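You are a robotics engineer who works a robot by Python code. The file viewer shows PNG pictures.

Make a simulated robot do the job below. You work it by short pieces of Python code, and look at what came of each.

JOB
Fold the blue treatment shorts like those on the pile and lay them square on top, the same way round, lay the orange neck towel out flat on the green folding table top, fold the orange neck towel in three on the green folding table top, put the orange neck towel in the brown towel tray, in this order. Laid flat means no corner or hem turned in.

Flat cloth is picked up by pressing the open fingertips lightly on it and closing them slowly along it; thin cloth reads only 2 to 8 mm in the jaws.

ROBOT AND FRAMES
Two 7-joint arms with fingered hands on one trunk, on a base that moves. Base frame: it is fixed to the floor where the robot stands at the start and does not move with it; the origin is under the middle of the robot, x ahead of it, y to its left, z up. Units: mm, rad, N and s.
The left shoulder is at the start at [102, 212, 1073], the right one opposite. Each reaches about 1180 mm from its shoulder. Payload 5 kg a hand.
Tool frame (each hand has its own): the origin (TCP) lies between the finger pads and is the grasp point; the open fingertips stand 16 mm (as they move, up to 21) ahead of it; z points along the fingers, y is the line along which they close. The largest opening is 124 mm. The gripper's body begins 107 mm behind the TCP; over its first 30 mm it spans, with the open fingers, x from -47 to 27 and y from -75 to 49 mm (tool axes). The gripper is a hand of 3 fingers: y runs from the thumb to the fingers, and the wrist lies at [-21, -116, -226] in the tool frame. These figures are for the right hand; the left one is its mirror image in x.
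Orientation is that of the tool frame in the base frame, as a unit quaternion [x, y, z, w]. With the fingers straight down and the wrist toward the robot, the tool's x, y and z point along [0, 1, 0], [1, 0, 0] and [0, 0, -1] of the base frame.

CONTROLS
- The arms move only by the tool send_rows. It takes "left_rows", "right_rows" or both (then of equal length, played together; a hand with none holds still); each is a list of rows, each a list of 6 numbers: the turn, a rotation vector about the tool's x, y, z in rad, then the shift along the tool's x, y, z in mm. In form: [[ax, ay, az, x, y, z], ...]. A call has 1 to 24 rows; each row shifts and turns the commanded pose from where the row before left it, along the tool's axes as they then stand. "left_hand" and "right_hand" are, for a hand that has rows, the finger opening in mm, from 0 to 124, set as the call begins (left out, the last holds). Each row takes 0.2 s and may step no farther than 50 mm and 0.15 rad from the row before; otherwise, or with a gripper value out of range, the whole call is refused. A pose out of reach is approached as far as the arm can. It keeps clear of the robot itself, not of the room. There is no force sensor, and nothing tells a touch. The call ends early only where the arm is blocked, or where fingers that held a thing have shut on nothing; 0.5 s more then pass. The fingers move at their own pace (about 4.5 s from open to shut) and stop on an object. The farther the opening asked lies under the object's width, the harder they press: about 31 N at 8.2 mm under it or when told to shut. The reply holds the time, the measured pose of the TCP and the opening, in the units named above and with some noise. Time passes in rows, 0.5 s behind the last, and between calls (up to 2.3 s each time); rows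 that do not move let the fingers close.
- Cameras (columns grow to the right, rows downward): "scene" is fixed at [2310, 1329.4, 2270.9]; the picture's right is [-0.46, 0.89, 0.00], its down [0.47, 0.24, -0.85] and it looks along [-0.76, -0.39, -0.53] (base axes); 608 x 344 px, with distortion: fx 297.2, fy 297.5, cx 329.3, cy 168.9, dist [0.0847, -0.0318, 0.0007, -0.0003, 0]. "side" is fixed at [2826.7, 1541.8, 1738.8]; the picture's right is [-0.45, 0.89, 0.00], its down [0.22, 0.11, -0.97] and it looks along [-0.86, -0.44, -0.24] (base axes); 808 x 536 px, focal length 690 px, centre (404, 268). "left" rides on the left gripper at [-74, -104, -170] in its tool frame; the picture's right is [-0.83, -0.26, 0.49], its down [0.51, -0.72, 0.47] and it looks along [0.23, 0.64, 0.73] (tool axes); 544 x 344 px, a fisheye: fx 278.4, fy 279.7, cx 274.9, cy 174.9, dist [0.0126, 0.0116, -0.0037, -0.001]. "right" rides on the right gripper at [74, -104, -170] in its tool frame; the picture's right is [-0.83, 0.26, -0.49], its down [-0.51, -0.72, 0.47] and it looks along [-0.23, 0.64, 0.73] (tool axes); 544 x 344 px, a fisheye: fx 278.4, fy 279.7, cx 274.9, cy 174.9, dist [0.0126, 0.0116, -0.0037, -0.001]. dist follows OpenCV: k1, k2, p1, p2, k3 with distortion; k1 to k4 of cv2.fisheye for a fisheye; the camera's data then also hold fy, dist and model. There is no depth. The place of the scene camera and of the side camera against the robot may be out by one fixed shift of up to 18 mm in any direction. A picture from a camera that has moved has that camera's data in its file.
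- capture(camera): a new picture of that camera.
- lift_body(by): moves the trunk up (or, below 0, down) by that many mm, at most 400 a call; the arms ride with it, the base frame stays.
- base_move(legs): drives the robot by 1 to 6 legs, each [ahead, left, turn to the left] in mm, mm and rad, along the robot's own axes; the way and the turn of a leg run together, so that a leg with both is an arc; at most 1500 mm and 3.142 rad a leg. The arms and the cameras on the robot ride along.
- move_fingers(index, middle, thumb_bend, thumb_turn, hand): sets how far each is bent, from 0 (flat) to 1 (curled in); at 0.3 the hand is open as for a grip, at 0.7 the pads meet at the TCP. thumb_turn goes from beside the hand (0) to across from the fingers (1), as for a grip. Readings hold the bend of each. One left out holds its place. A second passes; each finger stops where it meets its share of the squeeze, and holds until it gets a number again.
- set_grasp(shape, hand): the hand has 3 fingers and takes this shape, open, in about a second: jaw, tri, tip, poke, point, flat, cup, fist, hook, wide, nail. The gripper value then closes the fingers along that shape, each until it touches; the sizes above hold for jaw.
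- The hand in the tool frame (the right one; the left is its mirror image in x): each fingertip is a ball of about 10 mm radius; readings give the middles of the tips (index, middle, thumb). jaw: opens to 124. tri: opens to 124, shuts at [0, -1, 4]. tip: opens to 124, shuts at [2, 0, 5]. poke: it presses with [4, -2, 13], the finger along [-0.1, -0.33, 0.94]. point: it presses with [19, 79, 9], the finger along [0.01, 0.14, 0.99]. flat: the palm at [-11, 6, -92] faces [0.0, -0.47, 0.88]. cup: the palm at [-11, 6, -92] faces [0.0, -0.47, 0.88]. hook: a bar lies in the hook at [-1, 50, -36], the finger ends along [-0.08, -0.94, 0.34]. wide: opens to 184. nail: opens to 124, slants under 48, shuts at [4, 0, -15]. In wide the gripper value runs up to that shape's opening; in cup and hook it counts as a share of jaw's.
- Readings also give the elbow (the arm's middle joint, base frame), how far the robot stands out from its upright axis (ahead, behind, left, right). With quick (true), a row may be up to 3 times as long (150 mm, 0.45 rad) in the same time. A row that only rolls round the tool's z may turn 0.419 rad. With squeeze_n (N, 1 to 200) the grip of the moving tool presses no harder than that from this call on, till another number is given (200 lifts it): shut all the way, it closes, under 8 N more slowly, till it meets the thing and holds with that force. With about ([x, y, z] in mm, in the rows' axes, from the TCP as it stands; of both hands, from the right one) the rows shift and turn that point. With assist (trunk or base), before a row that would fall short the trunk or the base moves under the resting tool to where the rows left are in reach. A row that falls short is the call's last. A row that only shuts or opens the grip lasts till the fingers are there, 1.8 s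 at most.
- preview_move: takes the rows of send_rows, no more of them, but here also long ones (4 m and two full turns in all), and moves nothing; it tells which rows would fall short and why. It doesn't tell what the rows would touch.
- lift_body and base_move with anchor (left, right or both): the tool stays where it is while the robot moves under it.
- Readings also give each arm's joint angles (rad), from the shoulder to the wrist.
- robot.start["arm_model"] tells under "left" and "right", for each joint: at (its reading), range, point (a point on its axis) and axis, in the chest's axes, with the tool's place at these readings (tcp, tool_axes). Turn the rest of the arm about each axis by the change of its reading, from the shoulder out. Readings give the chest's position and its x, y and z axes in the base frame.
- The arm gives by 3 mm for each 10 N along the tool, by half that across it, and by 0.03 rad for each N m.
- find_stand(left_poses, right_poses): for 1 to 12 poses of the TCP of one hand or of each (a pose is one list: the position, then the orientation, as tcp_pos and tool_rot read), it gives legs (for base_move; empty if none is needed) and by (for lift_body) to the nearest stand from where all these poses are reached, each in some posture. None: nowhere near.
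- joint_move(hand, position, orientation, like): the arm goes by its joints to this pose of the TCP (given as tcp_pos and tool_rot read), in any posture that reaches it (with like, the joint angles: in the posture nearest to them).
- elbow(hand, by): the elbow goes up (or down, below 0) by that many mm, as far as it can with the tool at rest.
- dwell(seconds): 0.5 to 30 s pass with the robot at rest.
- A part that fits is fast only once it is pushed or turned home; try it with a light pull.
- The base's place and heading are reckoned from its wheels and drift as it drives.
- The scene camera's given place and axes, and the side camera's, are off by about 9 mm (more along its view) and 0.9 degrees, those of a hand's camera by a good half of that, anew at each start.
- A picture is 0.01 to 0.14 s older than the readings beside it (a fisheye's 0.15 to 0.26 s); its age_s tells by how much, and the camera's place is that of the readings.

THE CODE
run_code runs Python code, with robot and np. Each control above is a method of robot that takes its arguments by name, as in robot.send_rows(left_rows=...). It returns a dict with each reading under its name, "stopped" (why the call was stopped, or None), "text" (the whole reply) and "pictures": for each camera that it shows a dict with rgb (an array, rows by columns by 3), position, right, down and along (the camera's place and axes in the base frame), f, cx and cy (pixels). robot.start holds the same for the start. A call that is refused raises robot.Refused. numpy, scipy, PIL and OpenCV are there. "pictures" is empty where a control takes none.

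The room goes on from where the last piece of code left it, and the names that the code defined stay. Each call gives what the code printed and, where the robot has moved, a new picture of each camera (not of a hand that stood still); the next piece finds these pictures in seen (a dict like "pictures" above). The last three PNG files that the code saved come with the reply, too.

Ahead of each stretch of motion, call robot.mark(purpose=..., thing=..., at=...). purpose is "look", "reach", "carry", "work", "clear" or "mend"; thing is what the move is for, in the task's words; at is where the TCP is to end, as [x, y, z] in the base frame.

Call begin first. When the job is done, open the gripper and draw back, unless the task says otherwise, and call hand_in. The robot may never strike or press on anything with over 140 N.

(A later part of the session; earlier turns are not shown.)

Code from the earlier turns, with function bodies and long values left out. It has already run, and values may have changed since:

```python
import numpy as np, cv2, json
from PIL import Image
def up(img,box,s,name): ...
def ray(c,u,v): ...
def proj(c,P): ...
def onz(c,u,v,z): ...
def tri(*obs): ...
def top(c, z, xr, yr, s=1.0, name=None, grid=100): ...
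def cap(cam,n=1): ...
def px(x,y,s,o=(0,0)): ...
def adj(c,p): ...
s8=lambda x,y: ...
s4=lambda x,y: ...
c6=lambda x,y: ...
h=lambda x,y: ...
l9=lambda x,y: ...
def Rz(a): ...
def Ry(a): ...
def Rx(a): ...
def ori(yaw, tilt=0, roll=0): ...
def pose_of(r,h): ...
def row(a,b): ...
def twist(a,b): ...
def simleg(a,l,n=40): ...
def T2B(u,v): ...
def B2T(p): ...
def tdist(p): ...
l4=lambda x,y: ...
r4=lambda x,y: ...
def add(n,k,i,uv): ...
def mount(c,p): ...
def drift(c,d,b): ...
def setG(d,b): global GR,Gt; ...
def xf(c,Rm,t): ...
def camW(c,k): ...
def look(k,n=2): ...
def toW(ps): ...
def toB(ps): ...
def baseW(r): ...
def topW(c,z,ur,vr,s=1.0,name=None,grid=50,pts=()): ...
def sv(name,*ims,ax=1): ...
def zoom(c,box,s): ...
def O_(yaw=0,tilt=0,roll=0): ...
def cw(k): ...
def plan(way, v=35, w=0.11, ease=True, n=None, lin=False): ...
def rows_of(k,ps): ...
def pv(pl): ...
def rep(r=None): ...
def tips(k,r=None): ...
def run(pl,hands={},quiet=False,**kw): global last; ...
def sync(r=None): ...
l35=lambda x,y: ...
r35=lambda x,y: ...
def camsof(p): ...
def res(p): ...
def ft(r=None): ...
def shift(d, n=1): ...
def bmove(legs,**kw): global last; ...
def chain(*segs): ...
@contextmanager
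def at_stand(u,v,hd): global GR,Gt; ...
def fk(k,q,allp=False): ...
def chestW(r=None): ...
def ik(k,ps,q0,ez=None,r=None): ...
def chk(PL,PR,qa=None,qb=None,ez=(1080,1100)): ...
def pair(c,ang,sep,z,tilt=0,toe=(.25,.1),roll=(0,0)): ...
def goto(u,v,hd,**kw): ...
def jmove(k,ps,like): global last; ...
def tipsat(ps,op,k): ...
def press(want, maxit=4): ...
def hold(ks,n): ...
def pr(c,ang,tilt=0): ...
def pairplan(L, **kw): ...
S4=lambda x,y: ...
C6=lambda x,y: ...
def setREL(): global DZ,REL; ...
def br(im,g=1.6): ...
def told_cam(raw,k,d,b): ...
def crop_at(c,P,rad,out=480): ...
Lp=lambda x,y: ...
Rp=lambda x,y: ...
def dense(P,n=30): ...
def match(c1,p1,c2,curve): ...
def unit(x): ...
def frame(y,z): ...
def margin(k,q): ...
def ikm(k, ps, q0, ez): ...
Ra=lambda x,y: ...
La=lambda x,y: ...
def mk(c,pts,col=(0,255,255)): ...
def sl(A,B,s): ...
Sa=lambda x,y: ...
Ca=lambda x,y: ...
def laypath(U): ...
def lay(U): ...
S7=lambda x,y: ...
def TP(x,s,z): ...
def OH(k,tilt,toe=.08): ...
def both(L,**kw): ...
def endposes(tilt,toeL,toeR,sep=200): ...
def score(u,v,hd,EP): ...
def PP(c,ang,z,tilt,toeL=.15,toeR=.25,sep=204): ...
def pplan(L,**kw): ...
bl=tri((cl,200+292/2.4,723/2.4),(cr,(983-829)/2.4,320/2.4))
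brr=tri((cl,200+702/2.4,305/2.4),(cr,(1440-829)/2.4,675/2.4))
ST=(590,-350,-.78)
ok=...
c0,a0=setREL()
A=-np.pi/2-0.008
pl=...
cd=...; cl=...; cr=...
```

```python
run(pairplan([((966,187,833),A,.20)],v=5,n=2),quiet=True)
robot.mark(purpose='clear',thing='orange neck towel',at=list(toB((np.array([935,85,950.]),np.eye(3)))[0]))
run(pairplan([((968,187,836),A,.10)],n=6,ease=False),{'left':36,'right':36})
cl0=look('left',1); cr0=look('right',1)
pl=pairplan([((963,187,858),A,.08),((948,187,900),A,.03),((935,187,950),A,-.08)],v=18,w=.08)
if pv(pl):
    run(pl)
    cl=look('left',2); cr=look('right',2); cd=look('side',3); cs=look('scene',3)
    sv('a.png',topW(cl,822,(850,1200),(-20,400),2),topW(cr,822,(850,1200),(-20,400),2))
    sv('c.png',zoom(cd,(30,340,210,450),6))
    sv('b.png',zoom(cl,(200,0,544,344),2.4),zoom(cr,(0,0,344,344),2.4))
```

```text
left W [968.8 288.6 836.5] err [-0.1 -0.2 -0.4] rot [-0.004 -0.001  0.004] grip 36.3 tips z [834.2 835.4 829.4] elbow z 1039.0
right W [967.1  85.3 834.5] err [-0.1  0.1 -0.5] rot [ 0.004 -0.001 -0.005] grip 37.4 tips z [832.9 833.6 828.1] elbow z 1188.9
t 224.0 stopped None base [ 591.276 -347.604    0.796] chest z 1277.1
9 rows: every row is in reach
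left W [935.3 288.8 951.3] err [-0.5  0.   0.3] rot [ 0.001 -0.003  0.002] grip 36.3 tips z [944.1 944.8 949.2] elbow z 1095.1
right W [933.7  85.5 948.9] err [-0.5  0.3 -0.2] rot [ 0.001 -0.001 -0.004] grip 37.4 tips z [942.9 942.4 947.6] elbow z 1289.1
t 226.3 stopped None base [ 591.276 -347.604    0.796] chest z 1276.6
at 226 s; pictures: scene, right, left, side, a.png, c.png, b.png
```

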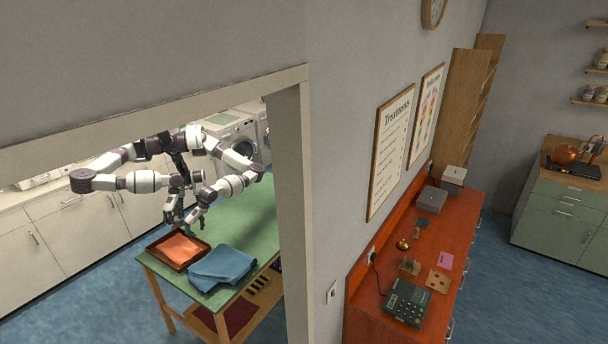

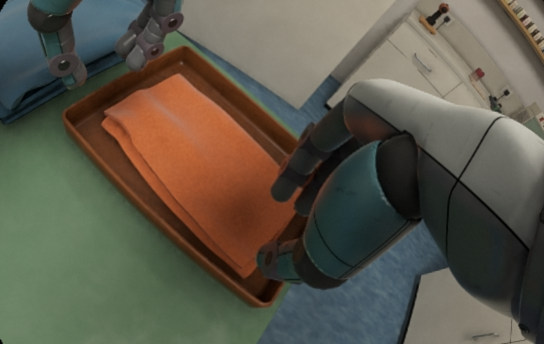

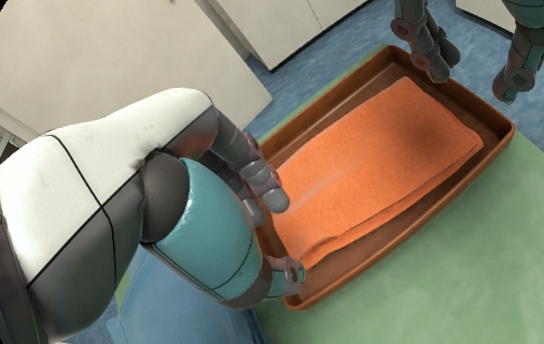

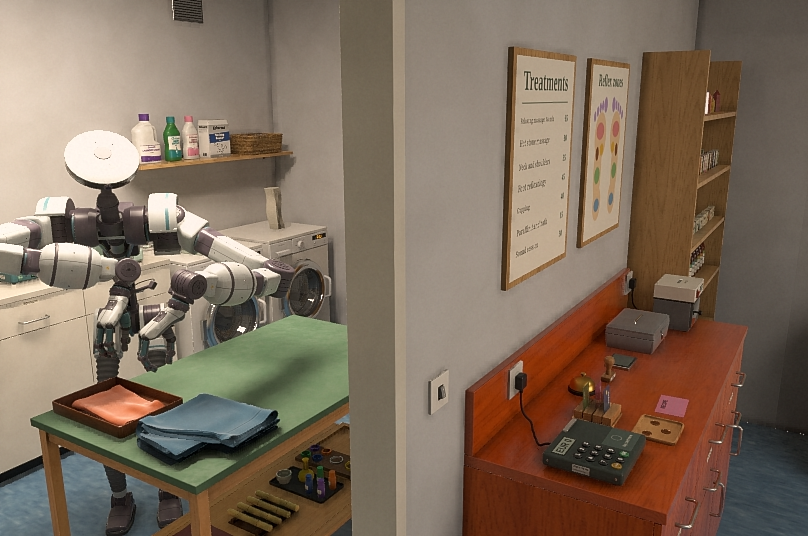

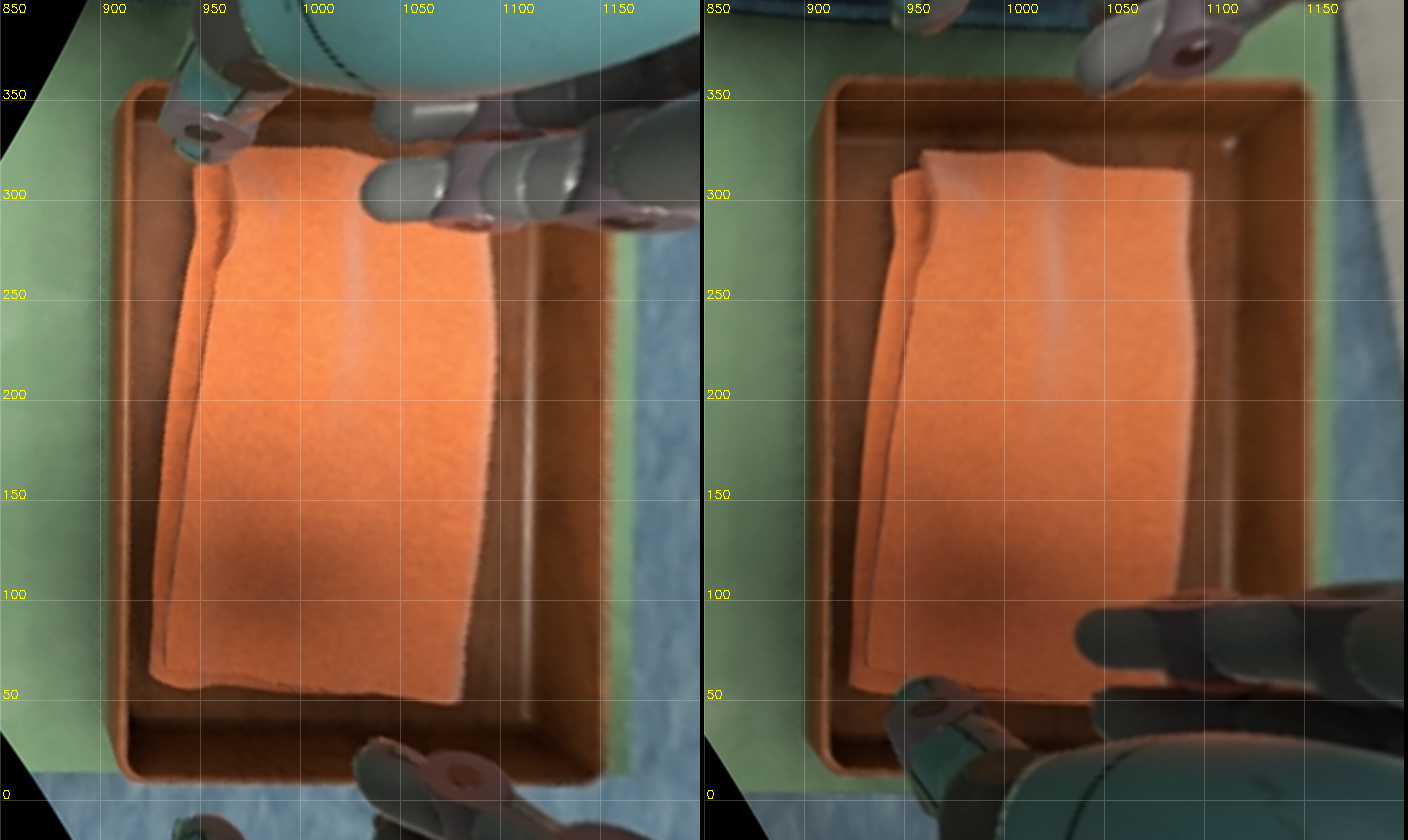

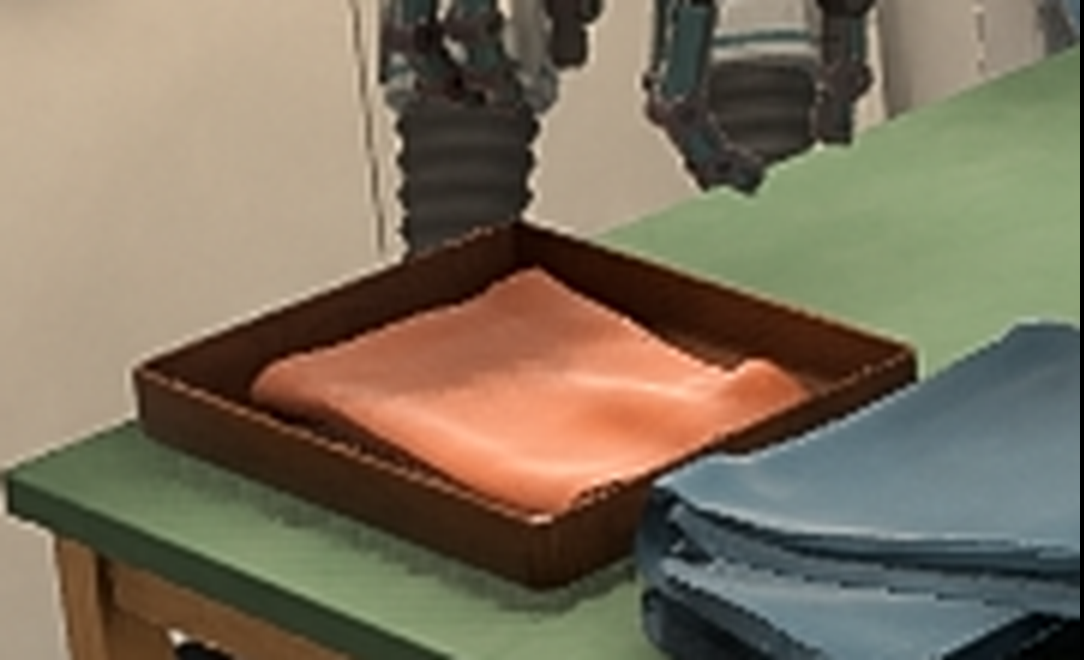

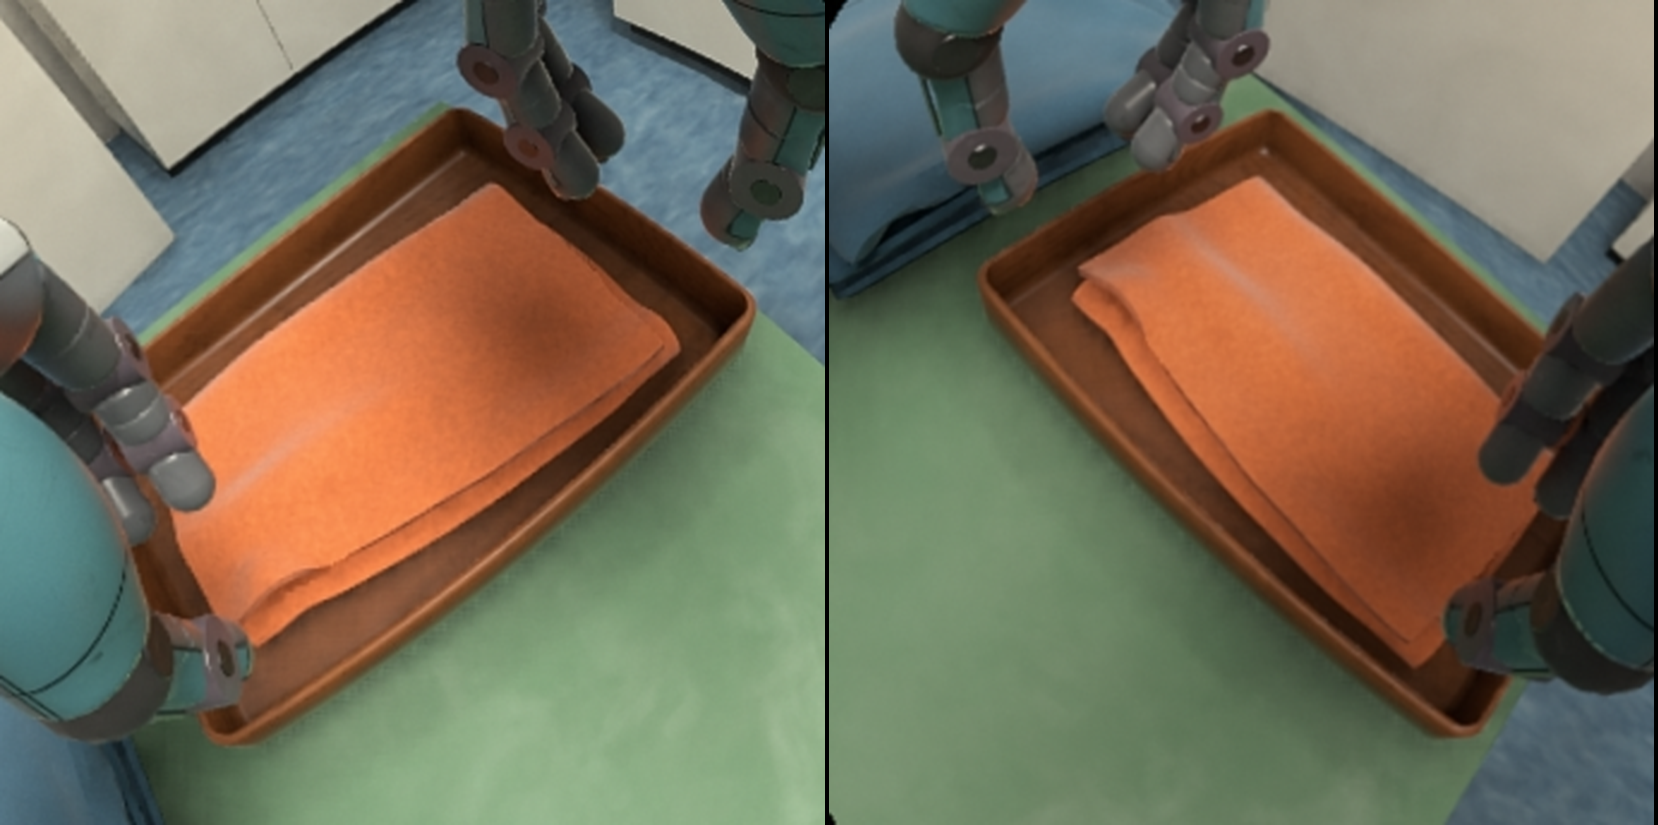

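```python
Q=PP((880,135),-1.2,1020,-.15,.12,.15,270)
pl=plan({k:[Q[k]] for k in Q},v=22,w=.07,n=9)
robot.mark(purpose='clear',thing='orange neck towel',at=list(toB((Q['right'][0],np.eye(3)))[0]))
if pv(pl):
    run(pl,{'left':90,'right':90})
    cl=look('left',2); cr=look('right',2); cd=look('side',6); cs=look('scene',6)
    sv('c.png',zoom(cd,(30,350,310,490),5))
    sv('a.png',topW(cs,845,(780,1220),(-20,740),1.2),topW(cd,845,(780,1220),(-20,740),1.2),topW(cr,845,(780,1220),(-20,740),1.2))
    sv('b.png',zoom(cl,(0,0,544,344),1.6),zoom(cr,(0,0,544,344),1.6))
```

```text
9 rows: every row is in reach
left W [ 830.6  260.7 1020.8] err [-0.5 -0.1 -0.2] rot [-0.004 -0.006 -0.001] grip 91.0 tips z [1008.  1008.4 1024.9] elbow z 1153.0
right W [ 928.2    9.3 1018.5] err [-0.7  0.1 -0.5] rot [ 0.005 -0.004 -0.002] grip 89.5 tips z [1005.9 1005.2 1023. ] elbow z 1333.9
t 228.5 stopped None base [ 591.276 -347.604    0.796] chest z 1277.7
at 229 s; pictures: scene, right, left, side, c.png, a.png, b.png
```

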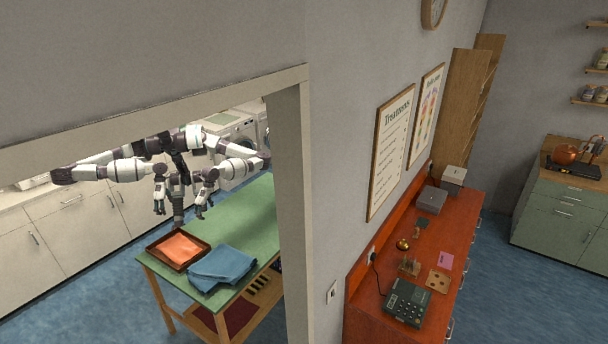

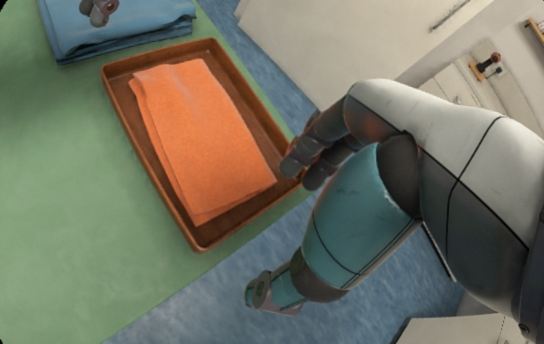

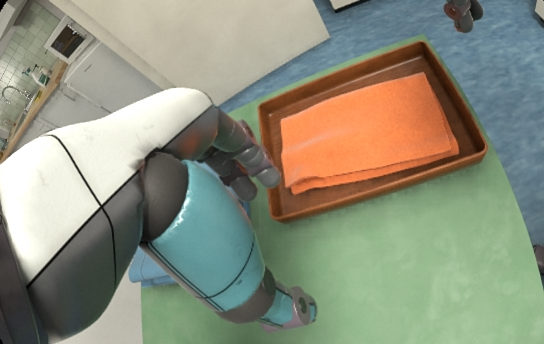

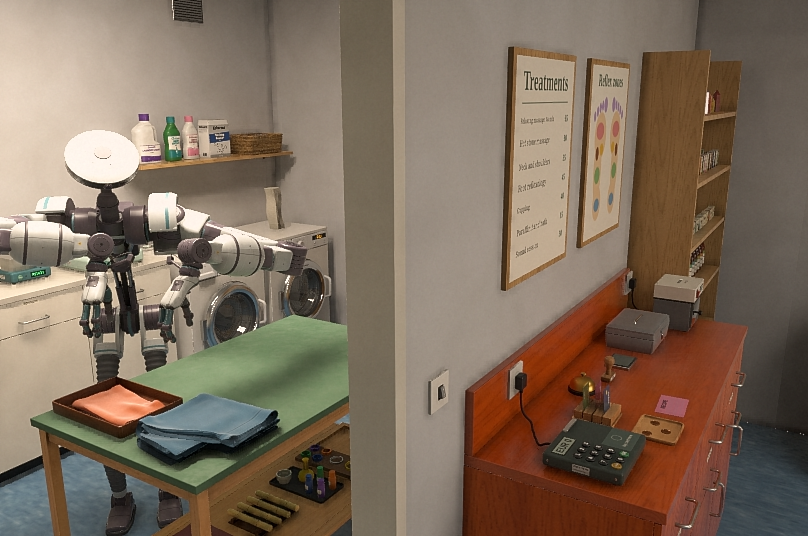

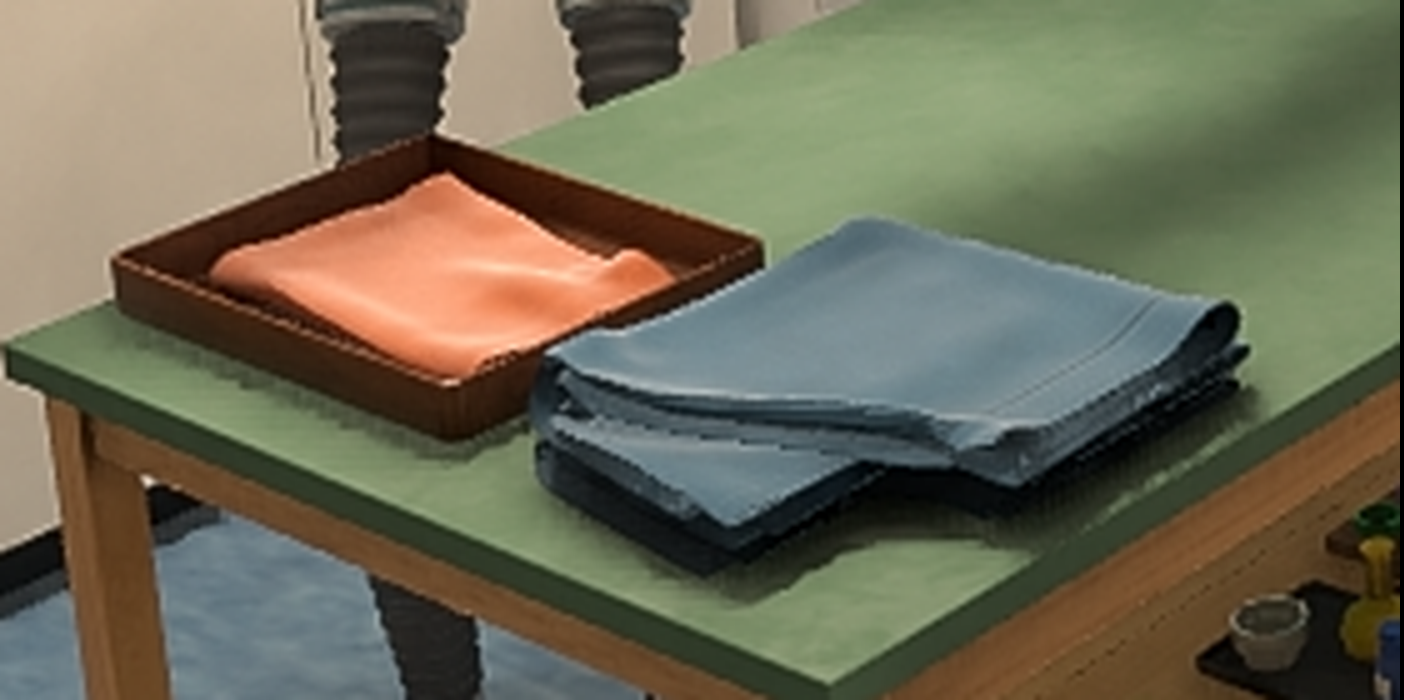

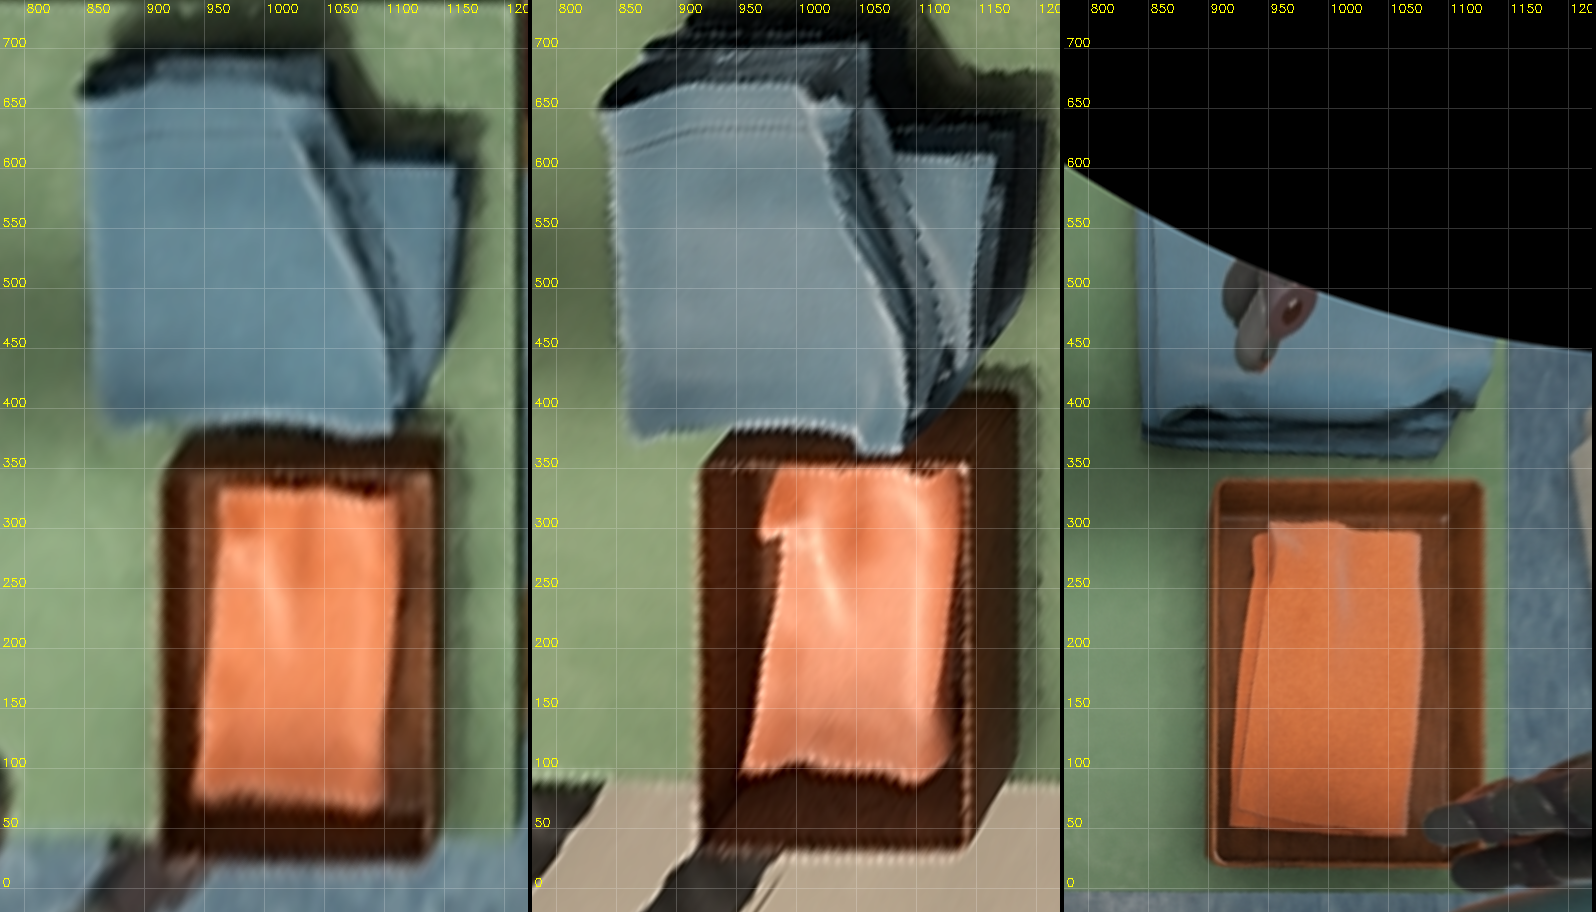

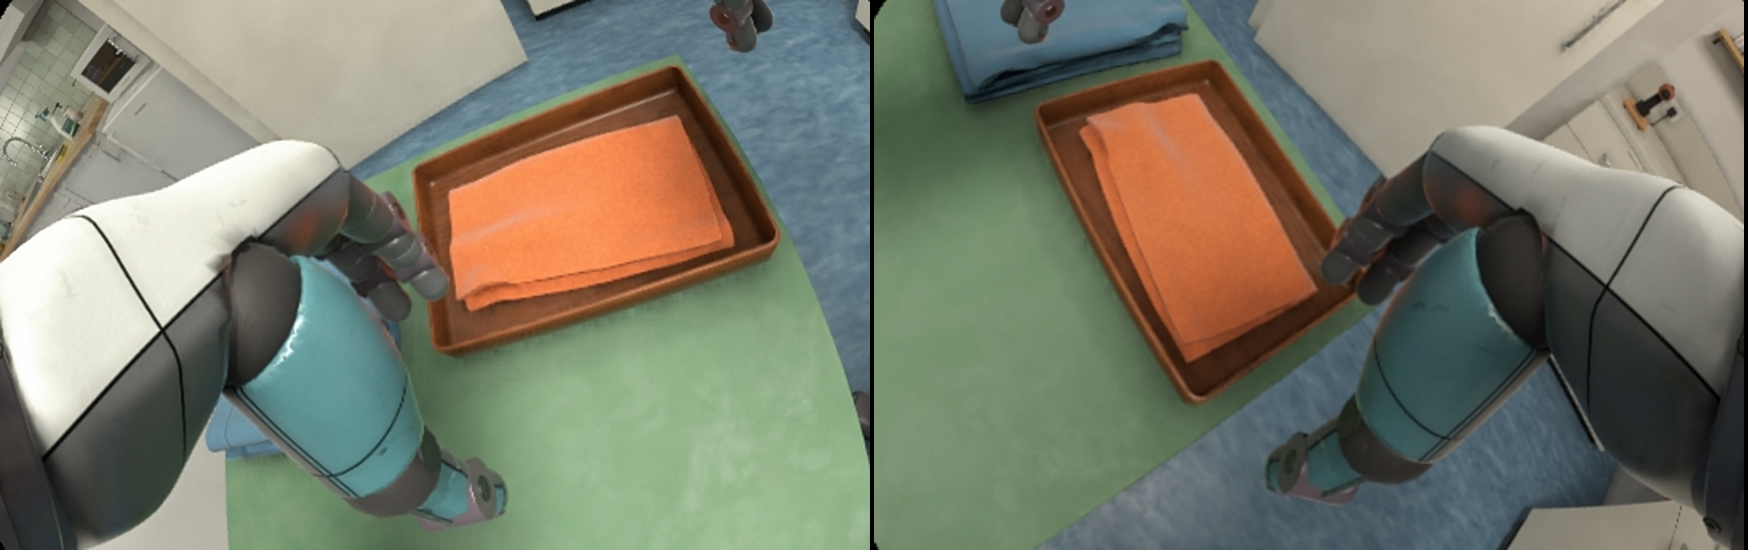

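```python
s0=robot.start['pictures']['side']['rgb']; c0_=robot.start['pictures']['scene']['rgb']
def z_(im,box,s): return np.array(Image.fromarray(im).crop(box).resize((int((box[2]-box[0])*s),int((box[3]-box[1])*s)),Image.LANCZOS))
sv('a.png',z_(s0,(20,300,360,536),2.6),z_(cd['rgb'],(20,300,360,536),2.6))
sv('b.png',z_(s0,(120,370,300,480),5),z_(cd['rgb'],(120,370,300,480),5))
sv('c.png',z_(c0_,(120,160,300,340),4.5),z_(cs['rgb'],(120,160,300,340),4.5))
```

```text
at 229 s; pictures: a.png, b.png, c.png
```

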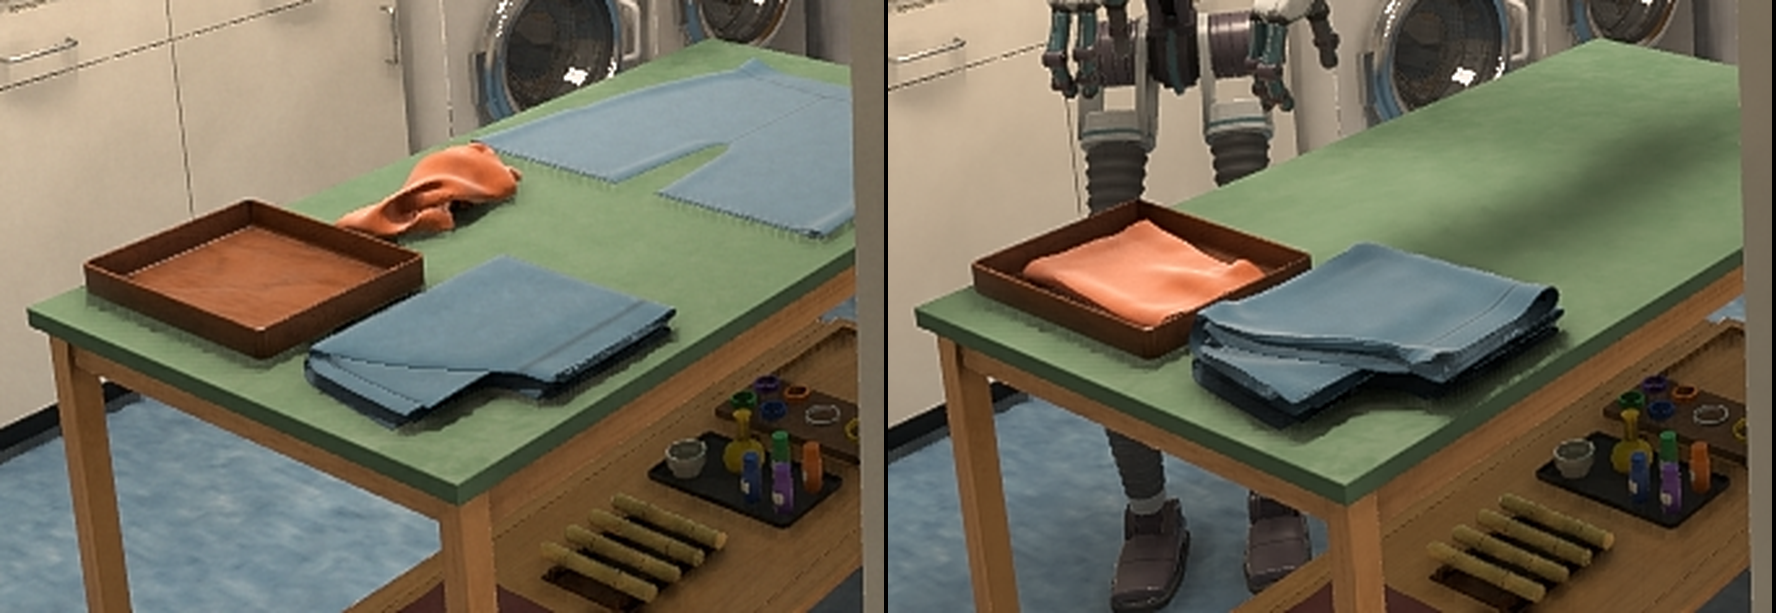

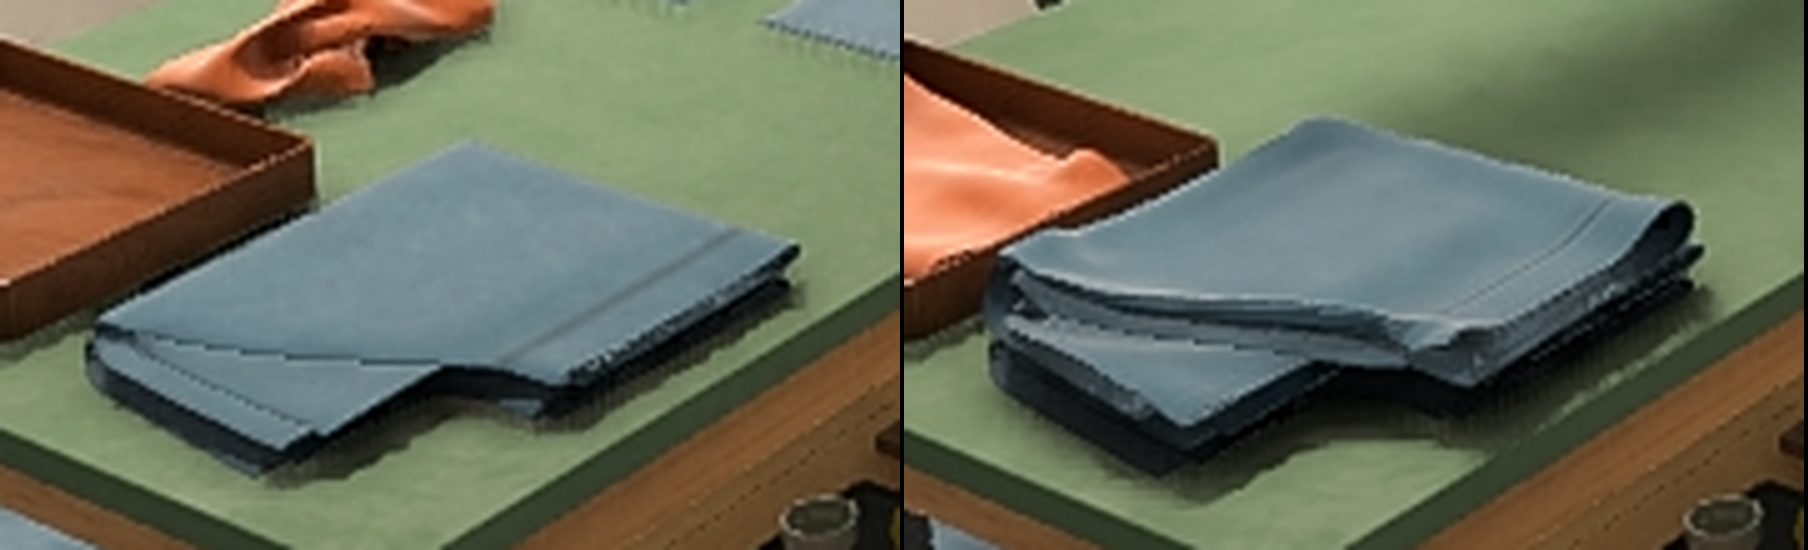

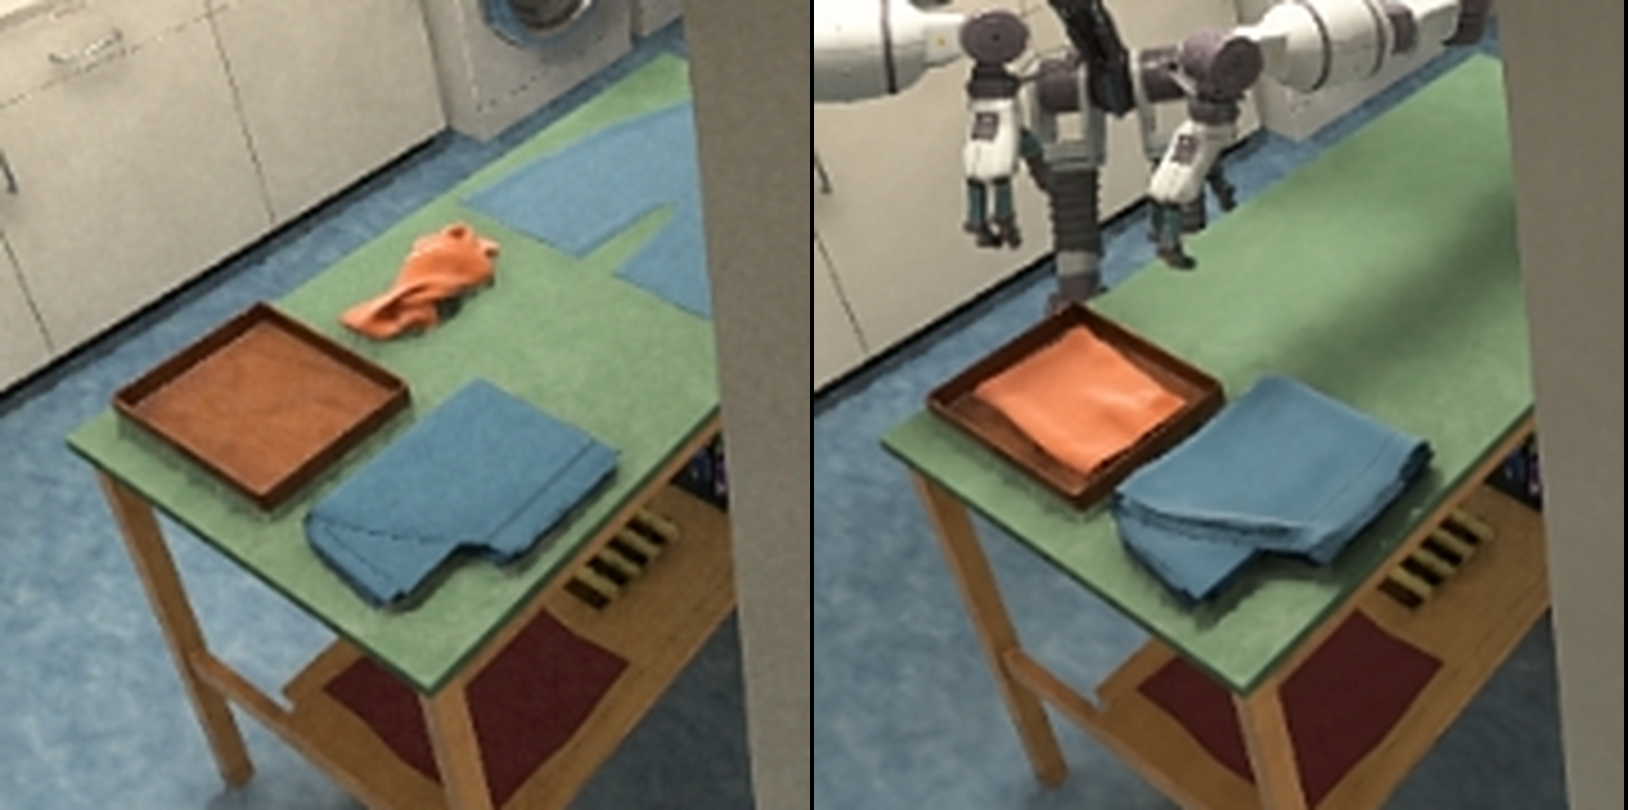

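Request:
hand_in()

```text
Handed in.
```

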